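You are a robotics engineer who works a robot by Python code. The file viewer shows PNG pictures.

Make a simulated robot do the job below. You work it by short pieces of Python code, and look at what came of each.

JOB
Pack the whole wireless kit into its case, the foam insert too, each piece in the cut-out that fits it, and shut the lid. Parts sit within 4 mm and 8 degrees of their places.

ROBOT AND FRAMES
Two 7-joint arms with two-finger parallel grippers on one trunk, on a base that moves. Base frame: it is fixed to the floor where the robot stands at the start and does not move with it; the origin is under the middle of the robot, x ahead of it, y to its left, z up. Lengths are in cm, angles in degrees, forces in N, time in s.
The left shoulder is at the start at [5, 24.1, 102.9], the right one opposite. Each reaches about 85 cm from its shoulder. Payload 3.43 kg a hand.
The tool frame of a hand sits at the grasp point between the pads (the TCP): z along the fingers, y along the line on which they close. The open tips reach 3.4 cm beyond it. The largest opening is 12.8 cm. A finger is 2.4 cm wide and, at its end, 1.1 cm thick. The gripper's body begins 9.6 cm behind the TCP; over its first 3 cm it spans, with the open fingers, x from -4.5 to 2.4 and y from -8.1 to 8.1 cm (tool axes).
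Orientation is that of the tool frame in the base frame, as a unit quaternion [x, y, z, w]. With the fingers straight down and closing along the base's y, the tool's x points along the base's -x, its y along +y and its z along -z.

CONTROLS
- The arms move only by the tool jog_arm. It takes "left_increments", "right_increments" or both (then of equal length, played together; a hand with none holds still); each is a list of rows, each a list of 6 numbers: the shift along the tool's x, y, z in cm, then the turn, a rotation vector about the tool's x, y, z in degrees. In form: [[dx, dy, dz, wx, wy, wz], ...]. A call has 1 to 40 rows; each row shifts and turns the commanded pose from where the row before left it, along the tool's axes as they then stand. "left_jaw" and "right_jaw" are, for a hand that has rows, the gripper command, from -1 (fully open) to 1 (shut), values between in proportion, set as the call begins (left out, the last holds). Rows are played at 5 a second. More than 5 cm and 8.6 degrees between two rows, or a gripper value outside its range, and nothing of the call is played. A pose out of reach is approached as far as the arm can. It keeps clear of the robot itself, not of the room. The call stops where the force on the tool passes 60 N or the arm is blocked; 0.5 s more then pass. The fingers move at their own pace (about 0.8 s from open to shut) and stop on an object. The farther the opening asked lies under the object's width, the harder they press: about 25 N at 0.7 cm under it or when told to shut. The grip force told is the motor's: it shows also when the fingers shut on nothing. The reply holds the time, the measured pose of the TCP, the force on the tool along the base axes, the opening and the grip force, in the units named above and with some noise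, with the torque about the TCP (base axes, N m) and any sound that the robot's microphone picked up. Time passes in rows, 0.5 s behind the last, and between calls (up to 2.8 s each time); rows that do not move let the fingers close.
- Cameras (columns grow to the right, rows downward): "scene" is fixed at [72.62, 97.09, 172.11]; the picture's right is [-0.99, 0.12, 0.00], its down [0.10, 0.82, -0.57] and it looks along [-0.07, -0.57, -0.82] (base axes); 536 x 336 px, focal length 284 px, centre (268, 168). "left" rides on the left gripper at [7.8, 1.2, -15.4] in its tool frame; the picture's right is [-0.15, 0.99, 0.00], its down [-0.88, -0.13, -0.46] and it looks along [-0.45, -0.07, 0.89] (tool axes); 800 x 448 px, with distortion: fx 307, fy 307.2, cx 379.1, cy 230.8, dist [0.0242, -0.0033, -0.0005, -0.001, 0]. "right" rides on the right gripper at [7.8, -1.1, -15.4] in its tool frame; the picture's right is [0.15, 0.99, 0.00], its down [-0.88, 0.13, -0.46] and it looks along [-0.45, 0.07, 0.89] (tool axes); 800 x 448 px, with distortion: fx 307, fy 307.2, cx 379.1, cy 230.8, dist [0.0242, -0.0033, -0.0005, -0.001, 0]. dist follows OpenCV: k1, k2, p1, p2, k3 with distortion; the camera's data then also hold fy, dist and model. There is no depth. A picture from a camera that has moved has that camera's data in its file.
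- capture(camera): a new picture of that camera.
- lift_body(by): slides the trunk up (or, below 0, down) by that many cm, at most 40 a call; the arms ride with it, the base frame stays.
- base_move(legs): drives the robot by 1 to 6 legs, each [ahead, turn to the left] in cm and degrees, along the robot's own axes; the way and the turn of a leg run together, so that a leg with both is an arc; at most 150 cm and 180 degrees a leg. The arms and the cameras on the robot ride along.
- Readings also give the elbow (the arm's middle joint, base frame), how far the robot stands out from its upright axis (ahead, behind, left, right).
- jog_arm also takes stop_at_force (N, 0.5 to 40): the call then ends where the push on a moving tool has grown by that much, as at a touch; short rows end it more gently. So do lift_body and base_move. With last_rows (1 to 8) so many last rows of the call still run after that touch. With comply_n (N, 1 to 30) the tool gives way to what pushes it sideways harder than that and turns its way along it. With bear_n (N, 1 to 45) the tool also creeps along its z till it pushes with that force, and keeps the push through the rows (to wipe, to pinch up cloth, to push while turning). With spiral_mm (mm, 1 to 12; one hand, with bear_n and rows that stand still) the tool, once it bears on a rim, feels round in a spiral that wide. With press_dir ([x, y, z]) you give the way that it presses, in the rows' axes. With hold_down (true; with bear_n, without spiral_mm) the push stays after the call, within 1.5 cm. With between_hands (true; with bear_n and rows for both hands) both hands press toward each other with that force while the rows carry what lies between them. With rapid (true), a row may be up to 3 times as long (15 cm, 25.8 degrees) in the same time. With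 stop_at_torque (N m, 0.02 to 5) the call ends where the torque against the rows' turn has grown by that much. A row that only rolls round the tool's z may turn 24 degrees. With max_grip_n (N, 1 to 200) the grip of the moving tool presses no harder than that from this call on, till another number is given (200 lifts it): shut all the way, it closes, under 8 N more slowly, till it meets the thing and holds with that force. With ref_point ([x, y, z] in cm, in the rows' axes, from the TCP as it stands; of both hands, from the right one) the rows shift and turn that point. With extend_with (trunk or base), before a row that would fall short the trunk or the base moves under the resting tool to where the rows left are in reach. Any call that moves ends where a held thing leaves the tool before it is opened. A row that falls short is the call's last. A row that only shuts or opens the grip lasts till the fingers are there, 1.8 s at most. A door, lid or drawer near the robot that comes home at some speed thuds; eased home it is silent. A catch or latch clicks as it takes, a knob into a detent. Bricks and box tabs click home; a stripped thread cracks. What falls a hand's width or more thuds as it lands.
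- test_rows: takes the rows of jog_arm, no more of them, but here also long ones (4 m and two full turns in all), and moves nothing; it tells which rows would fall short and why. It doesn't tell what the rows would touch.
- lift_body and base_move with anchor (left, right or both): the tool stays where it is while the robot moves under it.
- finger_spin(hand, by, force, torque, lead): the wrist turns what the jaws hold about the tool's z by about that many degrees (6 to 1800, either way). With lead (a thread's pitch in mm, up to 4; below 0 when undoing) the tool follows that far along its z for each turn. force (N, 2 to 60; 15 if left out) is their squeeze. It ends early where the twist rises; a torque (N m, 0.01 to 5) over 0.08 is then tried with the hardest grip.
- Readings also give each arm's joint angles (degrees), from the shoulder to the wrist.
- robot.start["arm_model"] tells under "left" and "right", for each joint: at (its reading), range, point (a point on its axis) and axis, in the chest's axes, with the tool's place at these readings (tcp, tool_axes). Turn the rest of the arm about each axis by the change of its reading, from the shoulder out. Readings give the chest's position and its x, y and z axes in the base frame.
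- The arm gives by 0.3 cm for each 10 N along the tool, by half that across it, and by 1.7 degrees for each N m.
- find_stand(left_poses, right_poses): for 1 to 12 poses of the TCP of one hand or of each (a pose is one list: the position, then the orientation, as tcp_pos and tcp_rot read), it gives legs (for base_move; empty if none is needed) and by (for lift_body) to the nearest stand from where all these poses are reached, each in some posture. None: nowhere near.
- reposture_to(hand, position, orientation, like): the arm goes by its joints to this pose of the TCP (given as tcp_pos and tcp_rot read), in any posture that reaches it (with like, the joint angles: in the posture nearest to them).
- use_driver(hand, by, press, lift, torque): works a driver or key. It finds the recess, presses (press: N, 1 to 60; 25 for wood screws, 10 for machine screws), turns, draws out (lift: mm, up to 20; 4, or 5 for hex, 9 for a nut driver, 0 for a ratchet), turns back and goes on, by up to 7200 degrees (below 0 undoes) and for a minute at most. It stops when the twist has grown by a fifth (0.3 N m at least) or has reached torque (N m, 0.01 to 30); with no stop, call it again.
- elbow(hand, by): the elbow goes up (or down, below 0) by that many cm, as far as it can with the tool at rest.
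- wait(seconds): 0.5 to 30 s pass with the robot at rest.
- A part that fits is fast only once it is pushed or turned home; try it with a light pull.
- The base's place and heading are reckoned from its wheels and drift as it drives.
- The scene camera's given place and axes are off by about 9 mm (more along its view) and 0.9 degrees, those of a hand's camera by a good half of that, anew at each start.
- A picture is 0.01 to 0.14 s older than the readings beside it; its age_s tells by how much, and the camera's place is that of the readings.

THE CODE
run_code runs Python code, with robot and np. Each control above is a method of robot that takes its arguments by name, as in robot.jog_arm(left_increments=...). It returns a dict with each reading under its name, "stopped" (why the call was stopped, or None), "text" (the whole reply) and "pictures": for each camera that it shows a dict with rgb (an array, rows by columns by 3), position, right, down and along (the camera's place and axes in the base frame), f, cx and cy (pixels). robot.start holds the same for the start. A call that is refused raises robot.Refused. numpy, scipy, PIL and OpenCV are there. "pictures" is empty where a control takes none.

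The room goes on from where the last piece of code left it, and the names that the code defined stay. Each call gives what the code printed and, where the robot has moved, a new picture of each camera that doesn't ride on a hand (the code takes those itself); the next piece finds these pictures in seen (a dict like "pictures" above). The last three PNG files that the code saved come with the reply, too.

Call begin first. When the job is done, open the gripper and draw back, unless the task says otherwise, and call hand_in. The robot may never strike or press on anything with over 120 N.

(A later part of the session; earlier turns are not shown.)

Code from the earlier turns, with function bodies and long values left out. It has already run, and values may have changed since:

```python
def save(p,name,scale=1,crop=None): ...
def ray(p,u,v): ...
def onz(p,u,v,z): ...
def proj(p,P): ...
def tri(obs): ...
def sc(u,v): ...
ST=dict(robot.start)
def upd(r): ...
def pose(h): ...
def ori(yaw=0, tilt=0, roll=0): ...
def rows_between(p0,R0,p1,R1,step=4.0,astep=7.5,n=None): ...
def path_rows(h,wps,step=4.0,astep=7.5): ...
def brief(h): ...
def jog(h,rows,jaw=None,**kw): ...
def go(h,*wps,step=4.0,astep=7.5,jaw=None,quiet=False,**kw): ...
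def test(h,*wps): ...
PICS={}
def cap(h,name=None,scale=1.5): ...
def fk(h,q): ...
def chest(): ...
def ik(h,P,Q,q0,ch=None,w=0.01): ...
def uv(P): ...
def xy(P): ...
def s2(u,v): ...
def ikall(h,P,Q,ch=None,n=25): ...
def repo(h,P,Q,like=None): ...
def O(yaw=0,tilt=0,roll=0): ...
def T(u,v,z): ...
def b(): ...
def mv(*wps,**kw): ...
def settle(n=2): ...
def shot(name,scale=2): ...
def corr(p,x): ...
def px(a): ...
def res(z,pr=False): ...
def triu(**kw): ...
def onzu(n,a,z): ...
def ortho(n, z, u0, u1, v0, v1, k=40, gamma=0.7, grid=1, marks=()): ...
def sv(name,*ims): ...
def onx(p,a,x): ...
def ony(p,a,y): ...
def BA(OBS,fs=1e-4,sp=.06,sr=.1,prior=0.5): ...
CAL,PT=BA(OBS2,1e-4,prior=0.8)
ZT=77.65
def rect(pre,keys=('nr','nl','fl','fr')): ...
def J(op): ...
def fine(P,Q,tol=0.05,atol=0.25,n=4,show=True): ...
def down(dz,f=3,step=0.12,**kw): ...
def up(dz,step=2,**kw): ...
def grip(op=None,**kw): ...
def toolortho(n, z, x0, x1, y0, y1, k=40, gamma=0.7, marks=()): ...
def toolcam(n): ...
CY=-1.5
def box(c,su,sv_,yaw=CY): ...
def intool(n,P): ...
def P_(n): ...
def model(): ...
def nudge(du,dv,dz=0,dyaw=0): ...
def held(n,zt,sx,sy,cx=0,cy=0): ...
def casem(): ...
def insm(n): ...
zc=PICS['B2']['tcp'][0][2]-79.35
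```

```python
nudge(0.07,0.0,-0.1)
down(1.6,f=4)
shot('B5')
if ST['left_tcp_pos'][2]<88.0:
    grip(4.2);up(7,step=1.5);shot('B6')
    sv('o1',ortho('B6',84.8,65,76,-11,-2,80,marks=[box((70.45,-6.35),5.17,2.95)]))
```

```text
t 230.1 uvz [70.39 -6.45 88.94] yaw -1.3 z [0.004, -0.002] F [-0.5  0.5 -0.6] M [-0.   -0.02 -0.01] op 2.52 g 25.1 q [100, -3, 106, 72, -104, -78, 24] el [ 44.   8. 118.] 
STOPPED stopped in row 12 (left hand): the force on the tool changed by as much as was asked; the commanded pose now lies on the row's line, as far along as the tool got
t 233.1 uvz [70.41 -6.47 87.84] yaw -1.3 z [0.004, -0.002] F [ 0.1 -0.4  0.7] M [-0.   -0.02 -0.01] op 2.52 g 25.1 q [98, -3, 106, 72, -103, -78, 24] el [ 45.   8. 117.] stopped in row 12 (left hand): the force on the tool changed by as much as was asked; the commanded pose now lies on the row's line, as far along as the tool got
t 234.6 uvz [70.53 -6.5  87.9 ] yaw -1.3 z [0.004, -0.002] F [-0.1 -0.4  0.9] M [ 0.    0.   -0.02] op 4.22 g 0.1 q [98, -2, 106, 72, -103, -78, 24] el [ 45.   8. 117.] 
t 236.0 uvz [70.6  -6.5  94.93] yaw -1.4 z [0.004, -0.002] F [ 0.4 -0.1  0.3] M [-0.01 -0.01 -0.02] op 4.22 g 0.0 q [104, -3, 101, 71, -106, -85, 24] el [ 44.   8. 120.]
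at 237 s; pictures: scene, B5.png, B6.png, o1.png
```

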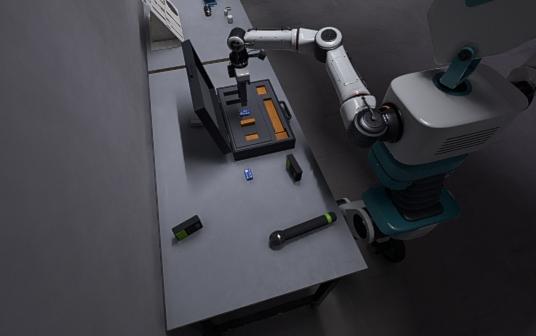

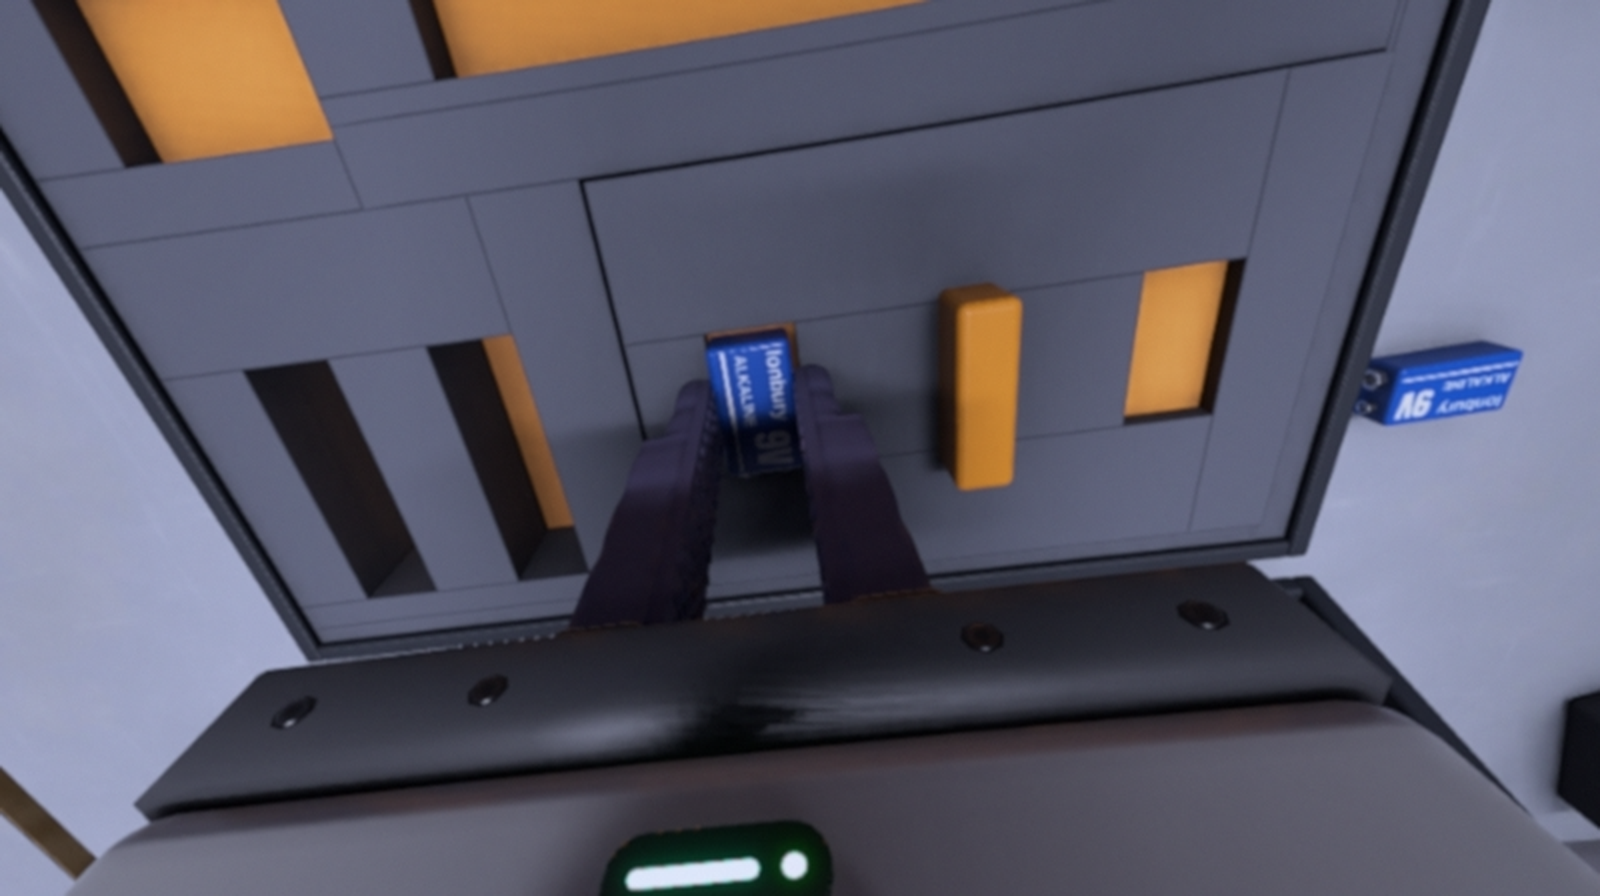

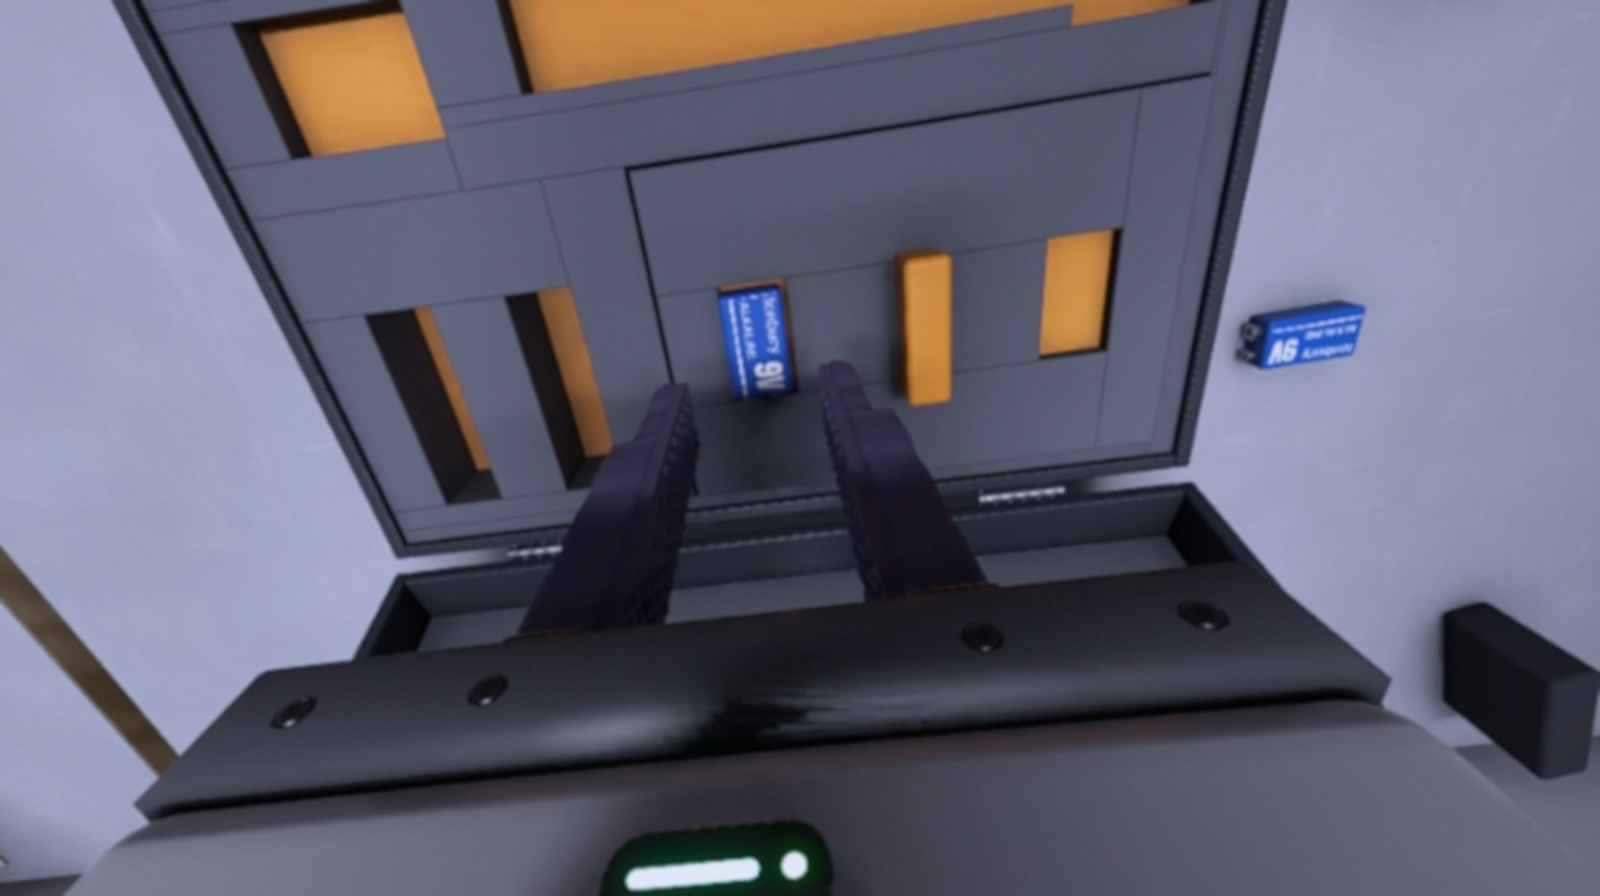

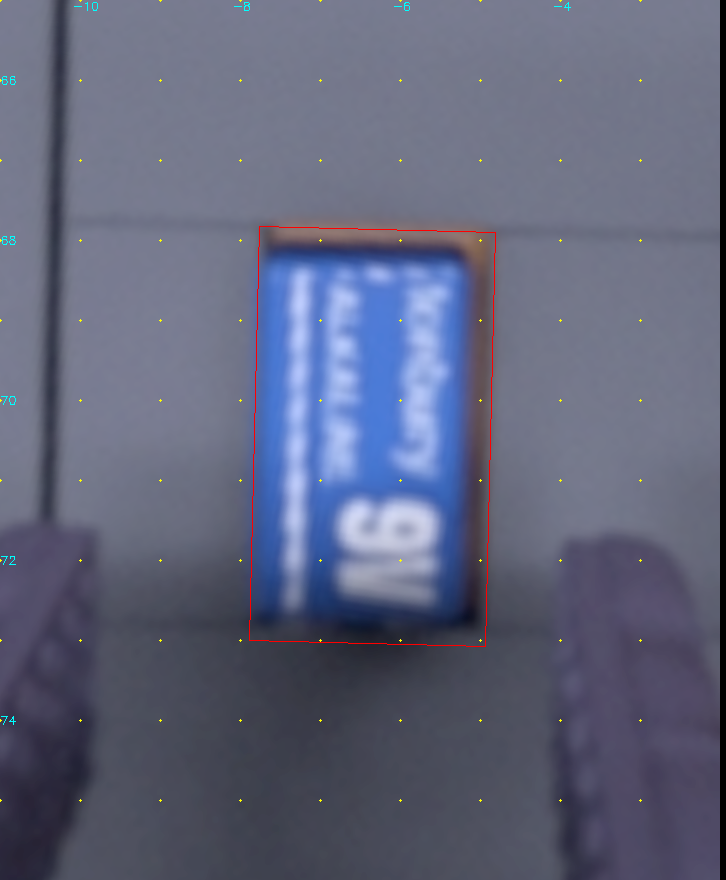

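```python
mv(((70,15,95),O(-10)),((74,22,95),O(-89.5)),step=3,jaw=J(4.6))
mv(((76.18,21.2,87),O(-89.5)),step=1.5);settle()
shot('B7')
sv('o1',ortho('B7',79.35,72,81,16,26,80))
```

```text
t 240.8 uvz [73.88 21.95 95.09] yaw -89.9 z [-0.003, 0.003] F [-0.5 -0.2  0.4] M [ 0.03 -0.02 -0.02] op 4.63 g 0.1 q [128, 4, 101, 120, -120, -62, -110] el [ 48.  14. 132.] 
t 242.4 uvz [76.3  21.28 86.72] yaw -89.0 z [0.004, 0.001] F [-0.5  0.3 -0.4] M [-0.03  0.01 -0.01] op 4.63 g 0.0 q [122, 14, 112, 116, -110, -52, -114] el [ 54.  13. 128.]
at 243 s; pictures: scene, B7.png, o1.png
```

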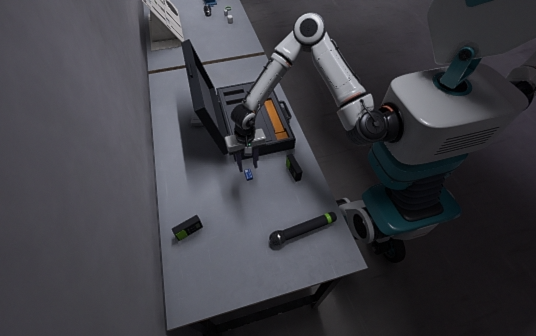

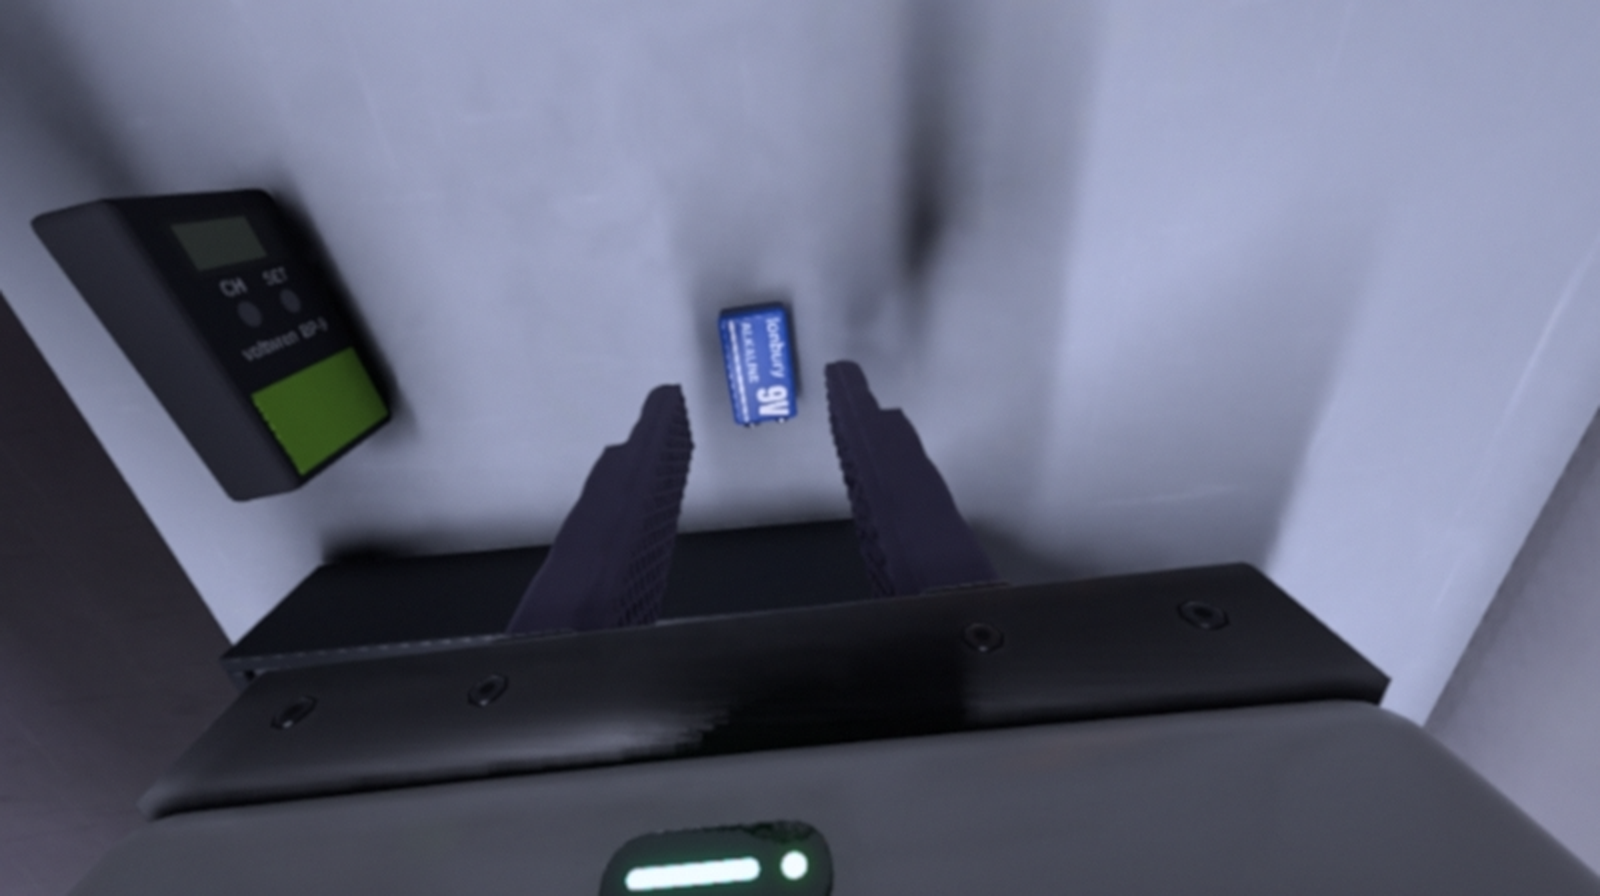

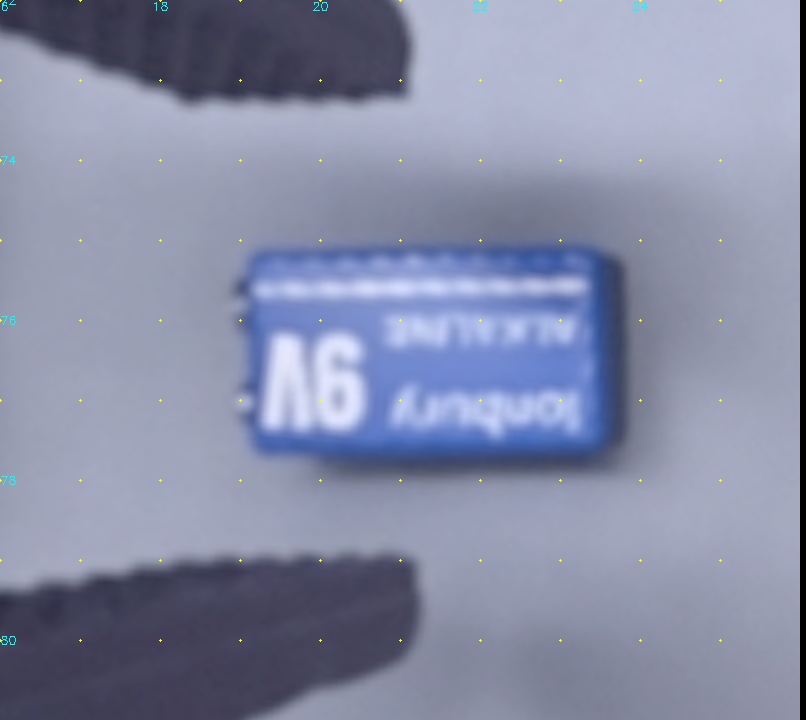

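```python
mv(((76.3,21.2,83.5),O(-89.5)),step=1.2);settle()
mv(((76.3,21.2,82.25),O(-89.5)),step=0.4,stop_at_force=5);fine((76.3,21.2,82.25),O(-89.5),tol=0.12,atol=0.7,n=3)
grip()
shot('B8');zc=PICS['B8']['tcp'][0][2]-79.35;zb=zc+1.7;print(zc)
up(12,step=1.5)
mv(((72,21,95),O(CY)),((70.7,7.17,95),O(CY)),step=3)
mv(((70.7,7.17,90.5),O(CY)),step=1.2);settle()
mv(((70.7,7.17,89),O(CY)),step=0.5);fine((70.7,7.17,89),O(CY),tol=0.1,atol=0.8,n=2)
shot('B9')
sv('o1',toolortho('B9',zc,-4,4,-3,3,80),toolortho('B3',2.9,-4,4,-3,3,80))
sv('o2',ortho('B9',83.75,65,76,3,12,80,marks=[held('B9',zb,4.75,2.55,0,.08)]))
```

```text
t 244.5 uvz [76.35 21.23 83.48] yaw -89.5 z [-0.004, 0.005] F [-0.3  0.  -0.3] M [-0.03 -0.01 -0.03] op 4.63 g 0.2 q [119, 17, 116, 114, -106, -49, -116] el [ 55.  12. 127.] 
t 246.3 uvz [76.39 21.11 82.22] yaw -89.5 z [-0.0, -0.006] F [-0.5  0.7  0.8] M [ 0.    0.   -0.02] op 4.63 g 0.1 q [118, 19, 118, 114, -104, -47, -118] el [ 56.  13. 126.] 
t 246.3 uvz [76.39 21.11 82.22] yaw -89.5 z [-0.0, -0.006] F [-0.5  0.7  0.8] M [ 0.    0.   -0.02] op 4.63 g 0.1 q [118, 19, 118, 114, -104, -47, -118] el [ 56.  13. 126.] 
t 247.8 uvz [76.38 21.11 82.23] yaw -89.6 z [-0.0, -0.006] F [ 0.2 -0.9  0.7] M [0.03 0.01 0.  ] op 2.53 g 25.1 q [118, 19, 118, 114, -104, -47, -118] el [ 56.  13. 126.] 
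2.8800000000000097
t 250.3 uvz [76.36 21.24 94.23] yaw -89.5 z [-0.0, -0.006] F [ 0.3  0.7 -1.3] M [0.   0.01 0.  ] op 2.53 g 25.0 q [127, 8, 102, 115, -119, -62, -110] el [ 50.  14. 131.] 
t 254.2 uvz [70.78  7.21 94.96] yaw -1.6 z [-0.002, 0.004] F [ 0.1 -0.4  0.1] M [-0.01 -0.01  0.  ] op 2.53 g 25.5 q [109, -9, 100, 103, -108, -80, -1] el [ 41.  10. 123.] 
t 255.5 uvz [70.74  7.13 90.55] yaw -1.4 z [0.002, -0.004] F [ 0.5  0.4 -0.4] M [-0.   -0.02  0.  ] op 2.53 g 24.6 q [105, -8, 103, 104, -102, -76, -2] el [ 42.   9. 121.] 
t 257.2 uvz [70.62  7.11 88.91] yaw -1.3 z [0.002, -0.004] F [-0.3 -0.1  0.1] M [-0.01  0.02 -0.02] op 2.53 g 25.5 q [104, -8, 105, 105, -100, -75, -3] el [ 41.   8. 120.] 
t 257.2 uvz [70.62  7.11 88.91] yaw -1.3 z [0.002, -0.004] F [-0.3 -0.1  0.1] M [-0.01  0.02 -0.02] op 2.53 g 25.5 q [104, -8, 105, 105, -100, -75, -3] el [ 41.   8. 120.]
at 258 s; pictures: scene, B9.png, o1.png, o2.png
```

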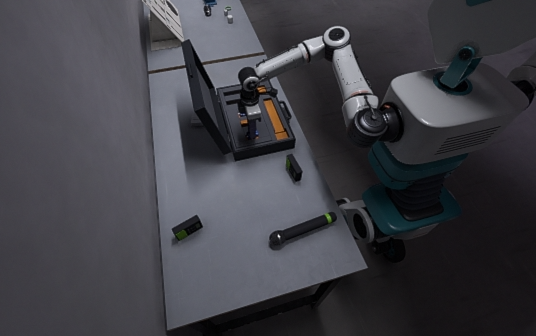

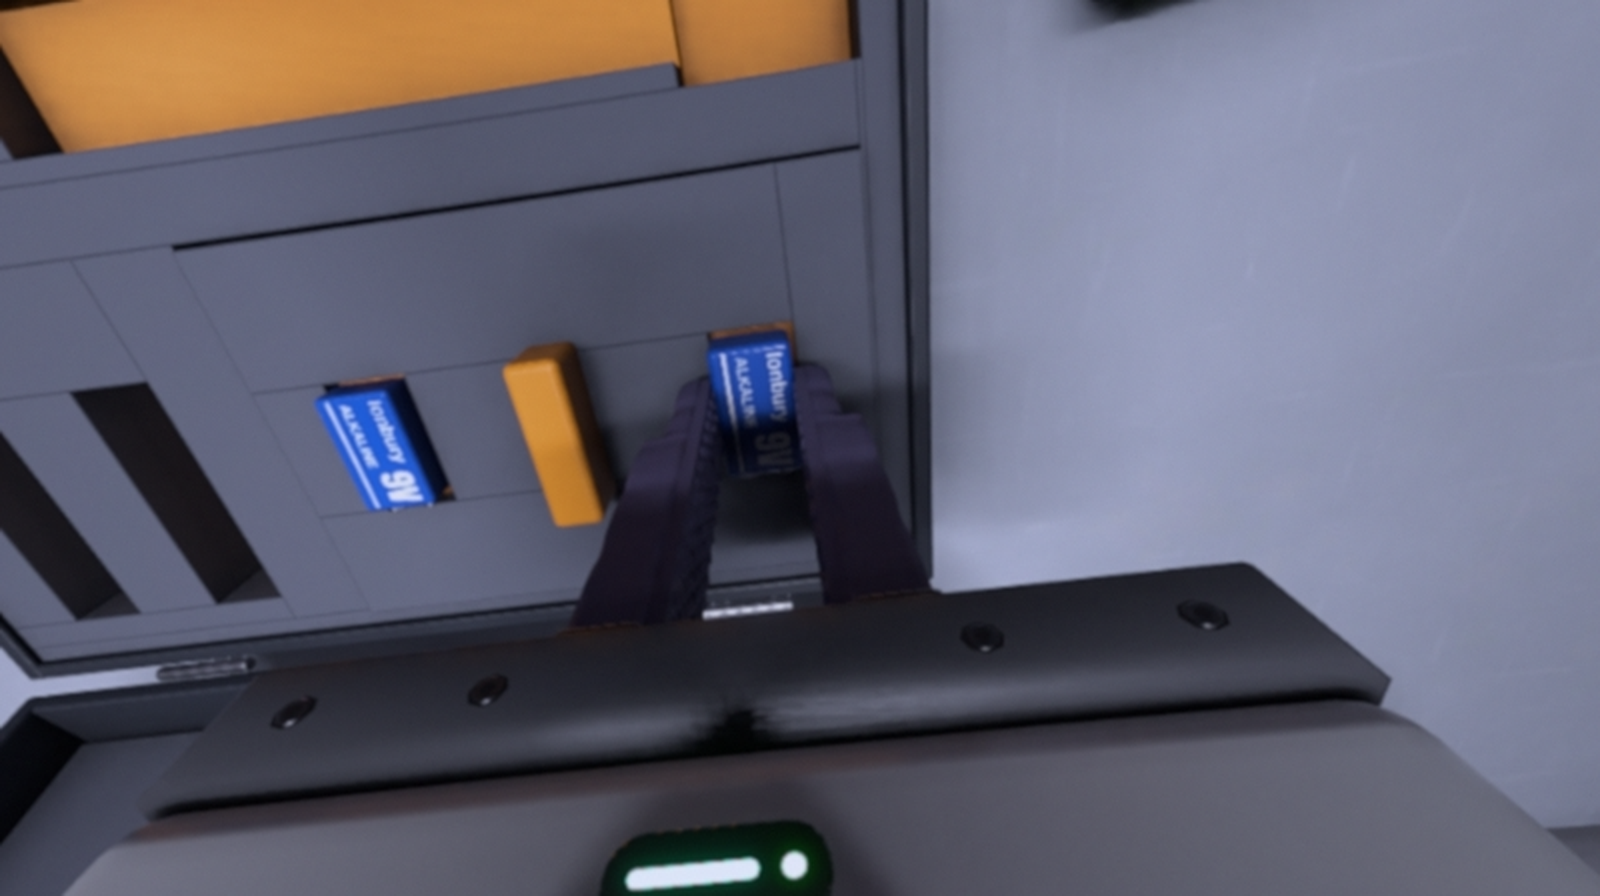

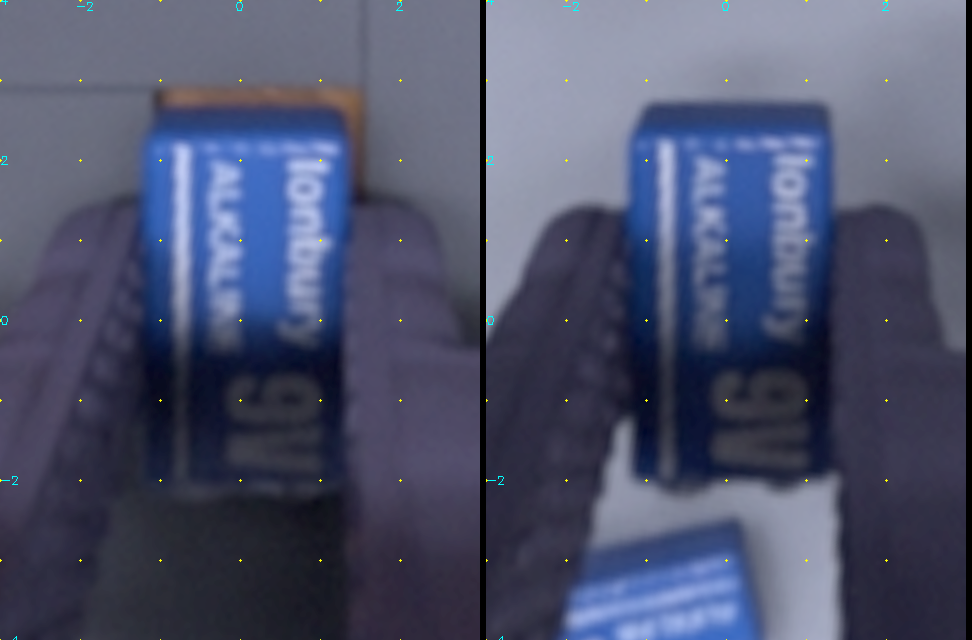

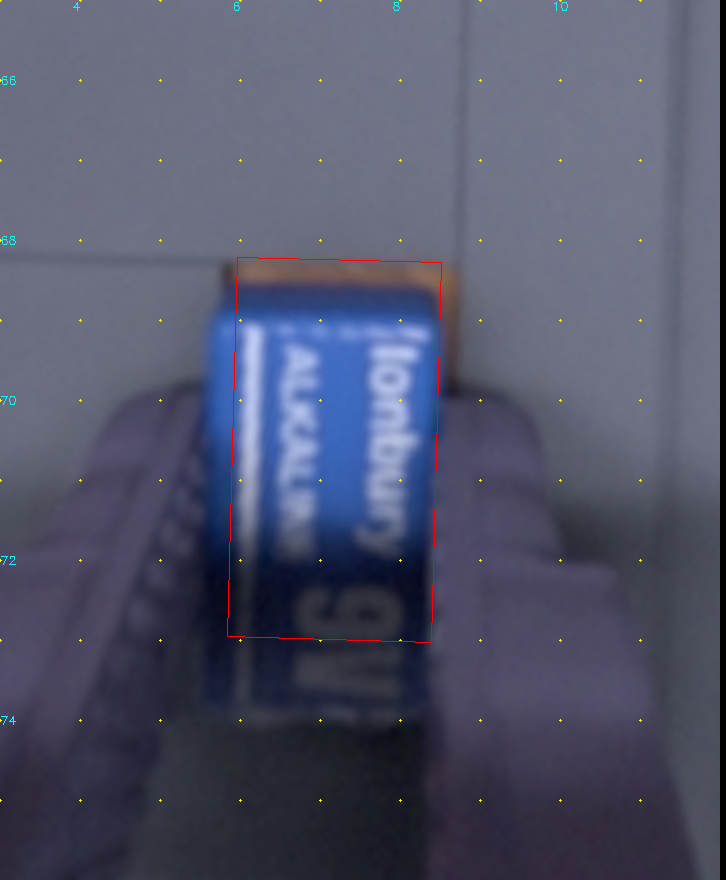

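```python
nudge(0.16,0.02,-0.1)
down(1.6,f=4)
shot('B10')
if ST['left_tcp_pos'][2]<88.0:
    grip(4.2);up(7,step=1.5)
    mv(((71,2,95),O(0,-10)),step=3,jaw=-1);shot('B11')
    sv('o1',ortho('B11',84.9,65,76,-11,12,55,marks=[box((70.45,-6.35),5.17,2.95),box((70.78,7.25),5.17,2.95)]))
```

```text
t 258.2 uvz [70.82  7.13 88.97] yaw -1.3 z [-0.001, -0.006] F [ 0.4 -0.6 -0.4] M [ 0.02 -0.02  0.  ] op 2.53 g 24.9 q [103, -8, 105, 104, -100, -75, -3] el [ 42.   9. 120.] 
STOPPED stopped in row 13 (left hand): the force on the tool changed by as much as was asked; the commanded pose now lies on the row's line, as far along as the tool got
t 261.4 uvz [70.85  7.19 87.88] yaw -1.3 z [0.002, -0.004] F [-0.5 -0.   0.4] M [ 0.03  0.04 -0.03] op 2.53 g 24.8 q [103, -8, 106, 104, -99, -73, -3] el [ 42.   8. 120.] stopped in row 13 (left hand): the force on the tool changed by as much as was asked; the commanded pose now lies on the row's line, as far along as the tool got
t 263.1 uvz [70.85  7.18 87.88] yaw -1.4 z [0.002, -0.004] F [-0.  -0.2  0. ] M [0.02 0.03 0.01] op 4.2 g 0.1 q [103, -8, 106, 104, -99, -73, -3] el [ 42.   8. 120.] 
t 264.6 uvz [70.76  7.16 94.87] yaw -1.4 z [0.002, -0.004] F [0.3 0.1 0.2] M [-0.01 -0.02 -0.02] op 4.2 g 0.0 q [109, -9, 99, 103, -106, -80, -1] el [ 41.   9. 122.] 
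t 265.6 uvz [71.    1.84 94.99] yaw -0.2 z [-0.177, 0.008] F [-0.7  0.3  0.9] M [-0.01 -0.02 -0.02] op 12.77 g 0.1 q [108, 1, 102, 84, -108, -90, 10] el [ 47.   9. 123.]
at 266 s; pictures: scene, B10.png, B11.png, o1.png
```

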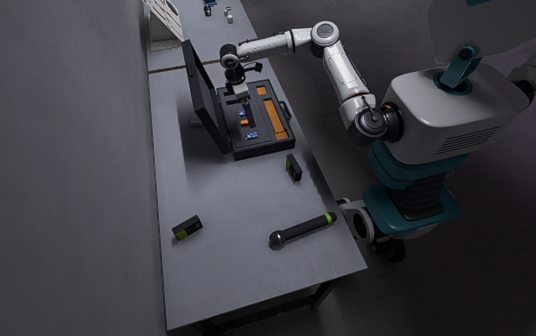

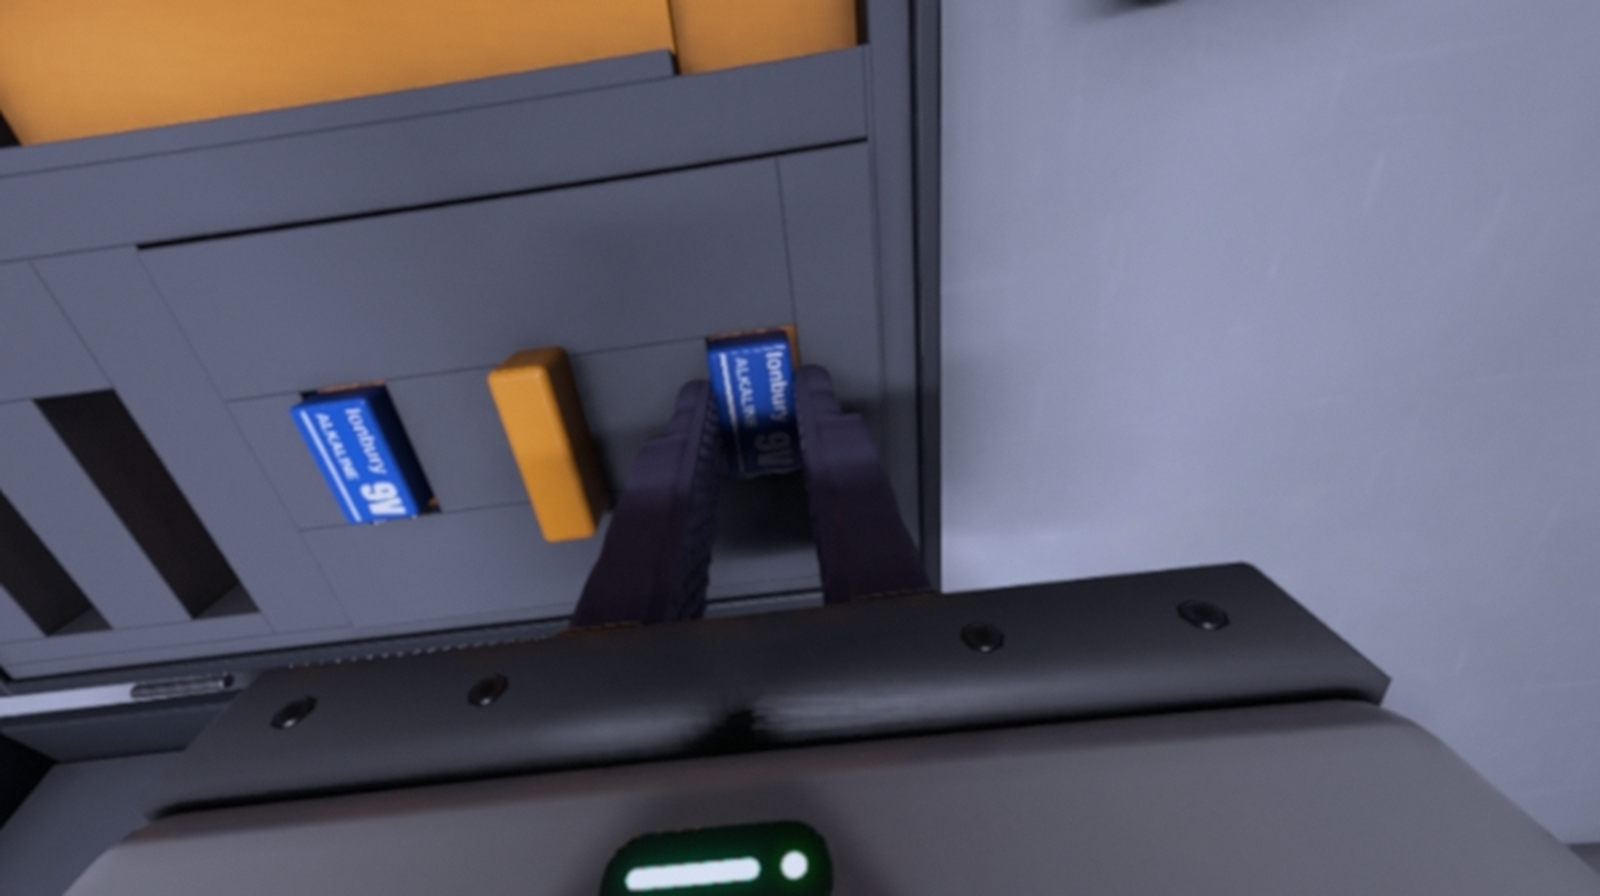

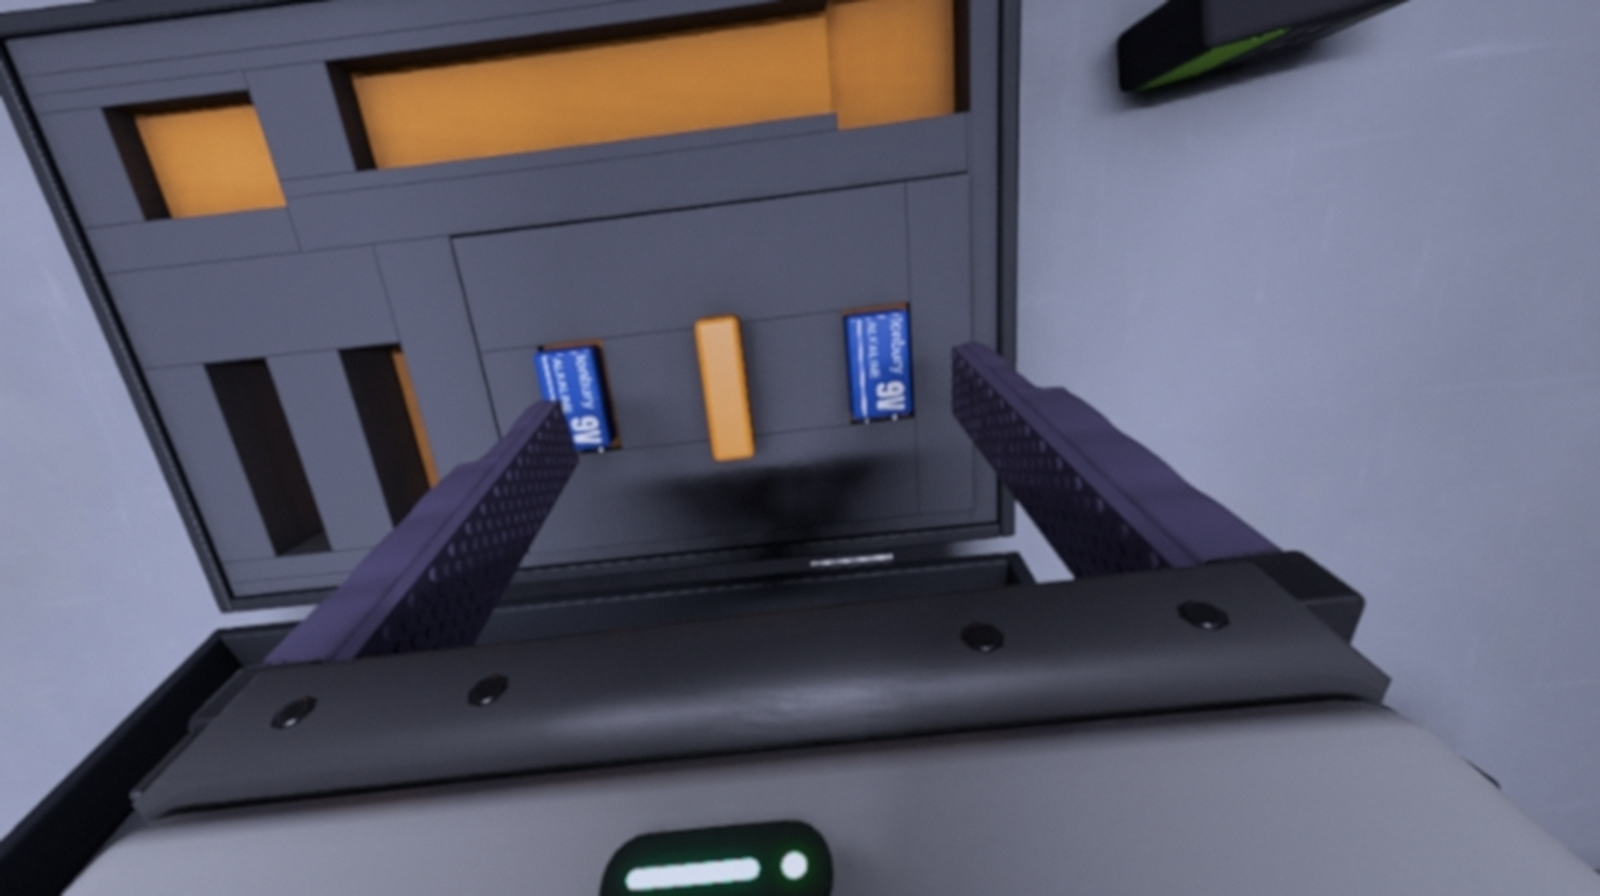

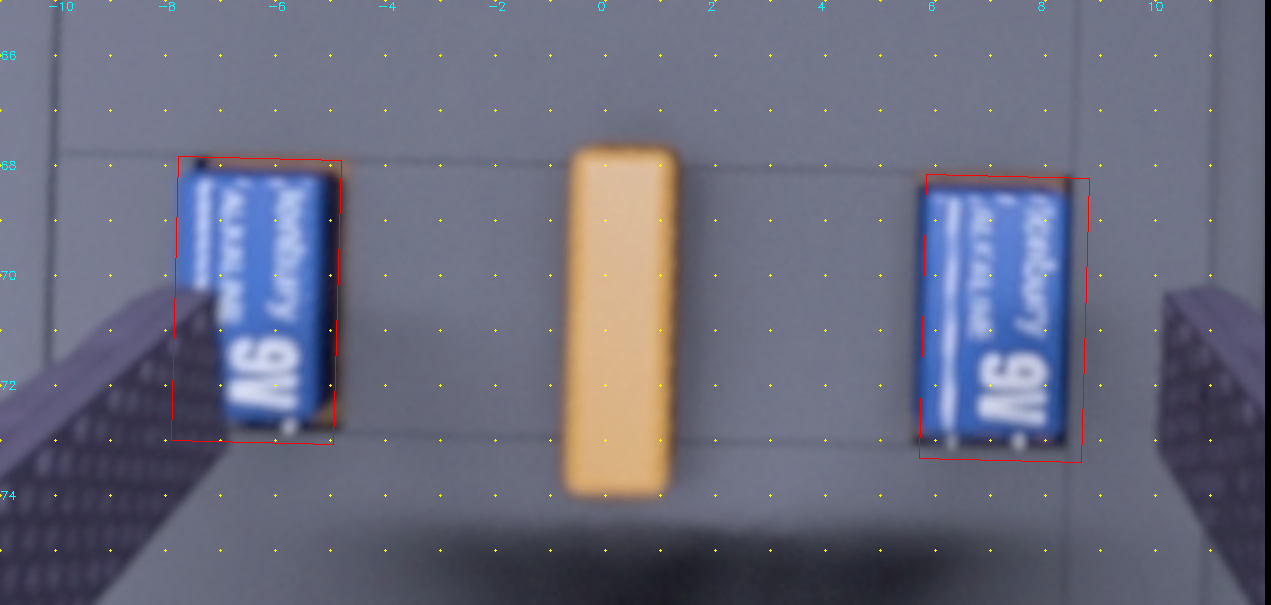

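```python
cs=[triu(B1=(476,168),B2=(384,251),B3=(542,208),P3=(323,56)),triu(B1=(778,22),B2=(773,26),B3=(767,81),P3=(600,15)),triu(B1=(811,124),B2=(828,163),B3=(796,155)),triu(B1=(524,254),B2=(459,355),B3=(581,270),P3=(361,143))]
for c in cs:print(c)
def depth(n,a,corner):
    o,d=ray(P_(n),*px(a));o=uv(o);d=uv(d);t=(np.array(corner[:2])-o[:2])@d[:2]/(d[:2]@d[:2]);return o+t*d
print('b2 floor',depth('C2',(706,523),PT['b2_fr']),depth('B4',(553,519),PT['b2_fr']),'b1 floor',depth('C2',(599,534),PT['b1_fr']),depth('B6',(476,472),PT['b1_fr']))
print('mic floor',depth('C5',(229,28),PT['m_nr']),depth('C2',(1256,150),PT['m_fl']),depth('C6',(1373,285),PT['m_fl']),'p',depth('G1',(70,133),PT['p_nr']))
mv(((72,25,97),O(0)),((85,37,97),O(10)),((101,38,96),O(14)),step=3,jaw=J(6))
shot('K1')
sv('o1',ortho('K1',84,95,109,32,44,60),ortho('H1',84,95,109,32,44,60))
```

```text
(array([58.16, 20.28, 83.65]), [0.06, 0.09, 0.1, 0.04])
(array([57.25, 29.55, 83.77]), [0.05, 0.07, 0.1, 0.02])
(array([59.72, 29.77, 84.25]), [0.05, 0.05, 0.09])
(array([60.68, 20.52, 83.5 ]), [0.06, 0.12, 0.09, 0.11])
b2 floor [ 76.61 -17.    79.51] [ 76.6  -17.12  80.  ] b1 floor [ 76.22 -23.32  80.08] [ 76.37 -23.2   80.34]
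mic floor [ 56.08 -13.55  81.96] [61.05 11.54 81.39] [61.35 11.56 81.51] p [ 56.52 -22.93  82.25]
t 270.6 uvz [101.08  37.9   95.58] yaw 14.1 z [-0.008, 0.002] F [ 0.4 -0.2 -0.3] M [ 0.02 -0.02  0.  ] op 5.96 g 0.1 q [124, 62, 77, 52, -113, -86, -10] el [ 73.  28. 121.]
at 271 s; pictures: scene, K1.png, o1.png
```

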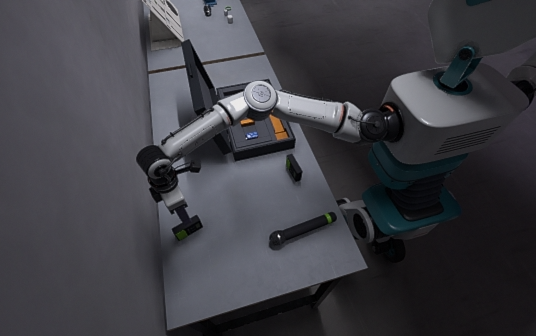

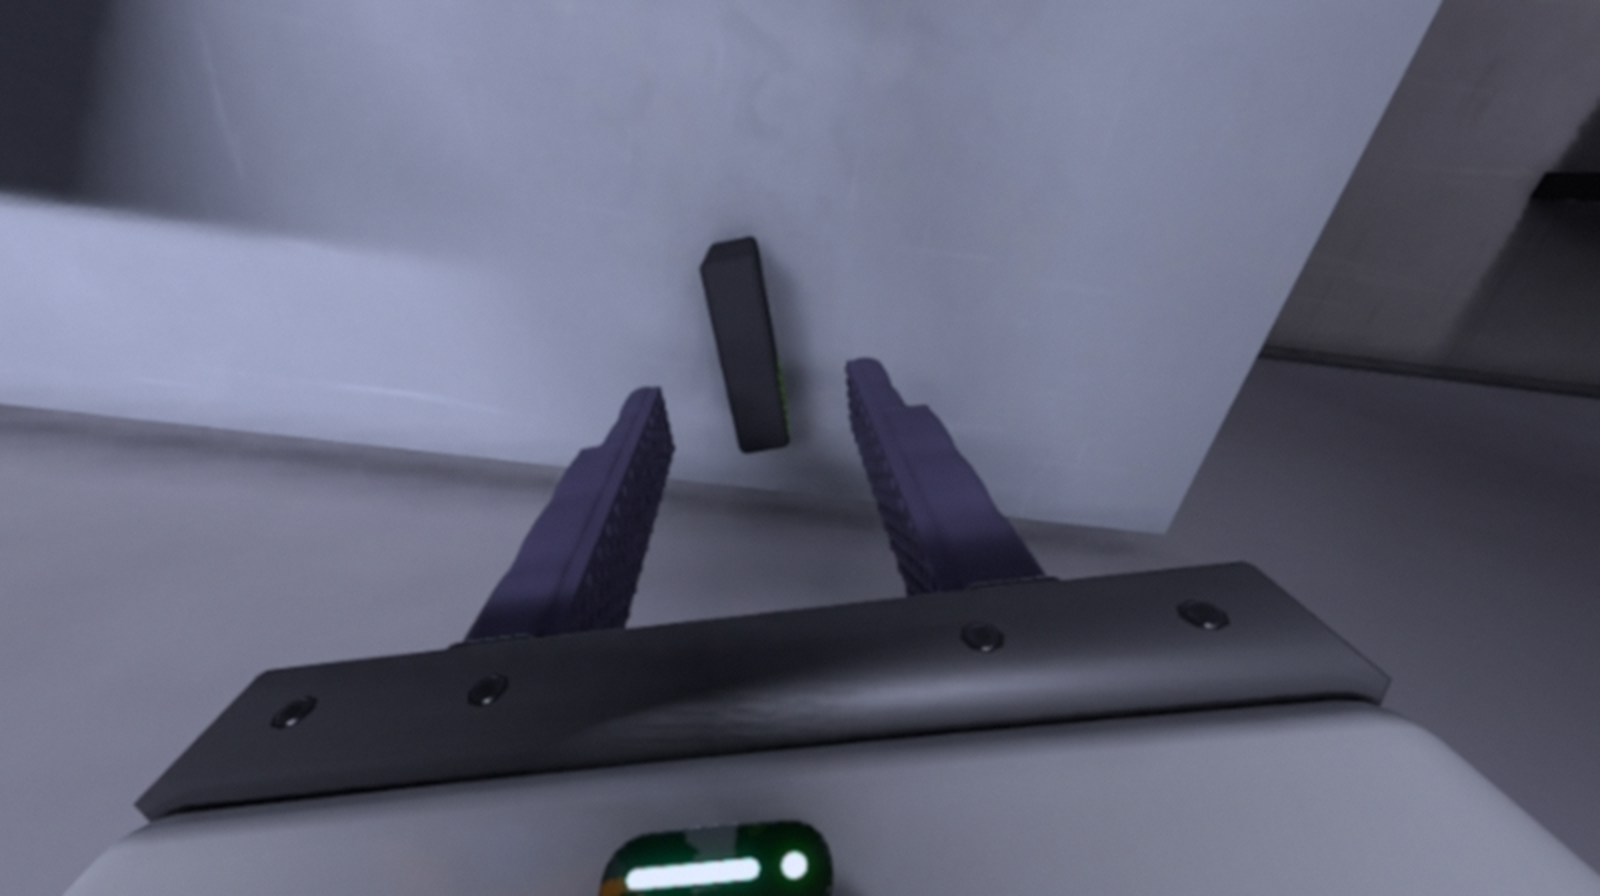

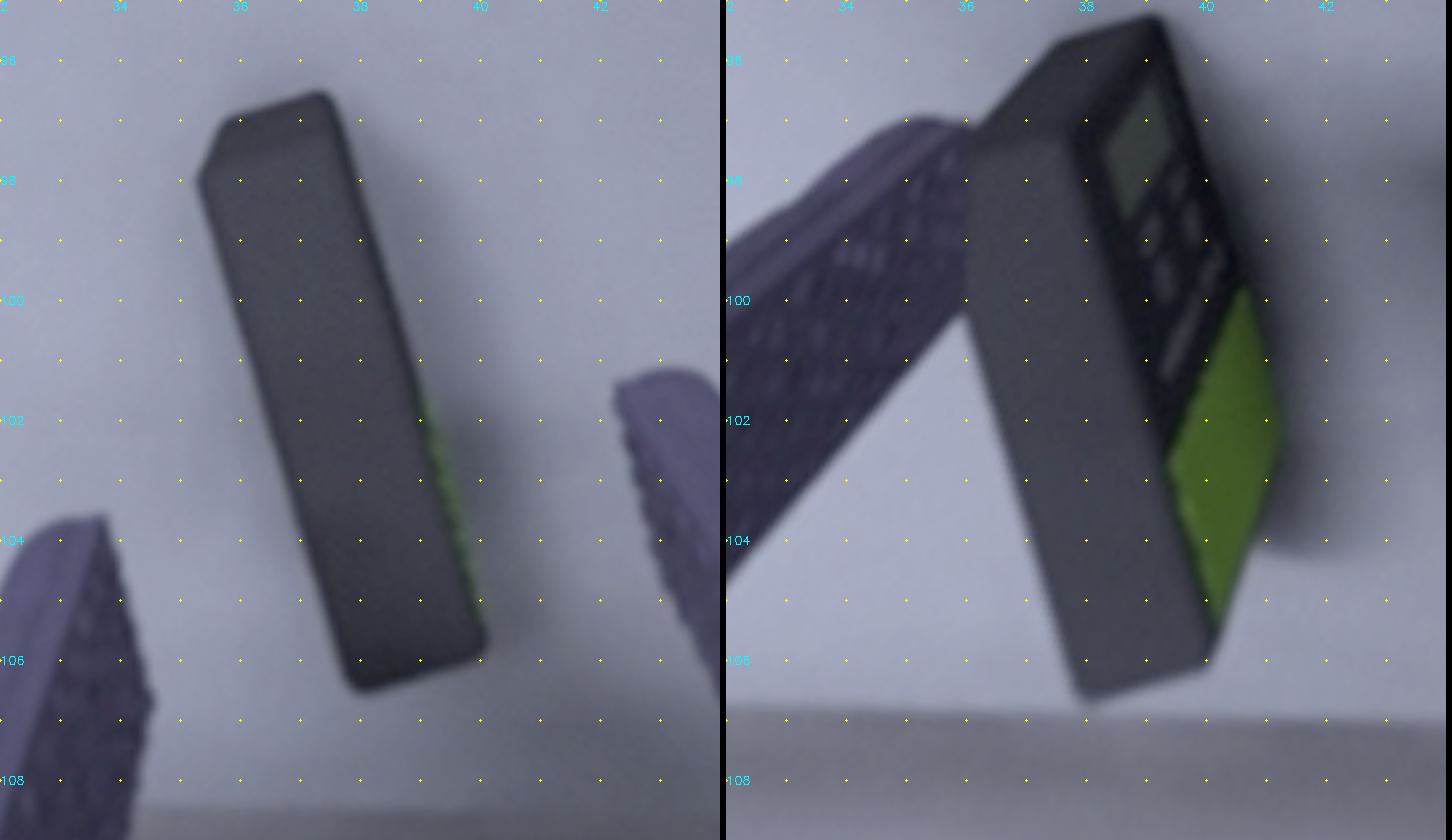

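```python
mv(((101.87,37.68,89.5),O(16.8)),step=1.5);settle()
shot('K2')
mv(((101.87,37.68,85.8),O(16.8)),step=0.5,stop_at_force=4);fine((101.87,37.68,85.8),O(16.8),tol=0.12,atol=0.5,n=3)
grip()
shot('K3');zc=PICS['K3']['tcp'][0][2]-83.9;zb=PICS['K3']['tcp'][0][2]-ZT;print(zc,zb)
up(5,step=1)
shot('K4')
sv('o1',toolortho('K3',zc,-6,6,-3,3,70),toolortho('K4',zc,-6,6,-3,3,70),toolortho('K4',zb,-6,6,-3,3,70))
```

```text
t 272.4 uvz [102.1   37.83  89.51] yaw 16.4 z [0.002, 0.002] F [0.4 0.  0.4] M [ 0.02  0.04 -0.01] op 5.96 g 0.0 q [118, 67, 90, 49, -116, -78, -5] el [ 74.  28. 118.] 
t 275.4 uvz [101.77  37.55  85.68] yaw 16.9 z [-0.0, 0.004] F [0.1 0.4 0.1] M [ 0.02 -0.02  0.  ] op 5.96 g 0.1 q [114, 68, 99, 50, -118, -73, -4] el [ 74.  29. 117.] 
t 276.6 uvz [101.83  37.7   85.85] yaw 16.8 z [-0.0, 0.004] F [-0.1 -0.4  0.2] M [-0.05 -0.02 -0.04] op 5.96 g 0.1 q [114, 68, 98, 50, -118, -73, -4] el [ 74.  29. 117.] 
t 278.1 uvz [101.83  37.69  85.83] yaw 16.9 z [0.006, 0.002] F [0.4 1.2 0.1] M [-0.03 -0.02  0.01] op 2.53 g 25.0 q [114, 68, 98, 50, -117, -73, -5] el [ 75.  28. 117.] 
1.9299999999999926 8.179999999999993
t 280.0 uvz [101.76  37.68  90.89] yaw 16.9 z [0.006, 0.002] F [-0.2  0.5 -0.1] M [0.01 0.03 0.03] op 2.53 g 24.6 q [122, 65, 86, 51, -116, -79, -5] el [ 74.  28. 119.]
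at 280 s; pictures: scene, K3.png, K4.png, o1.png
```

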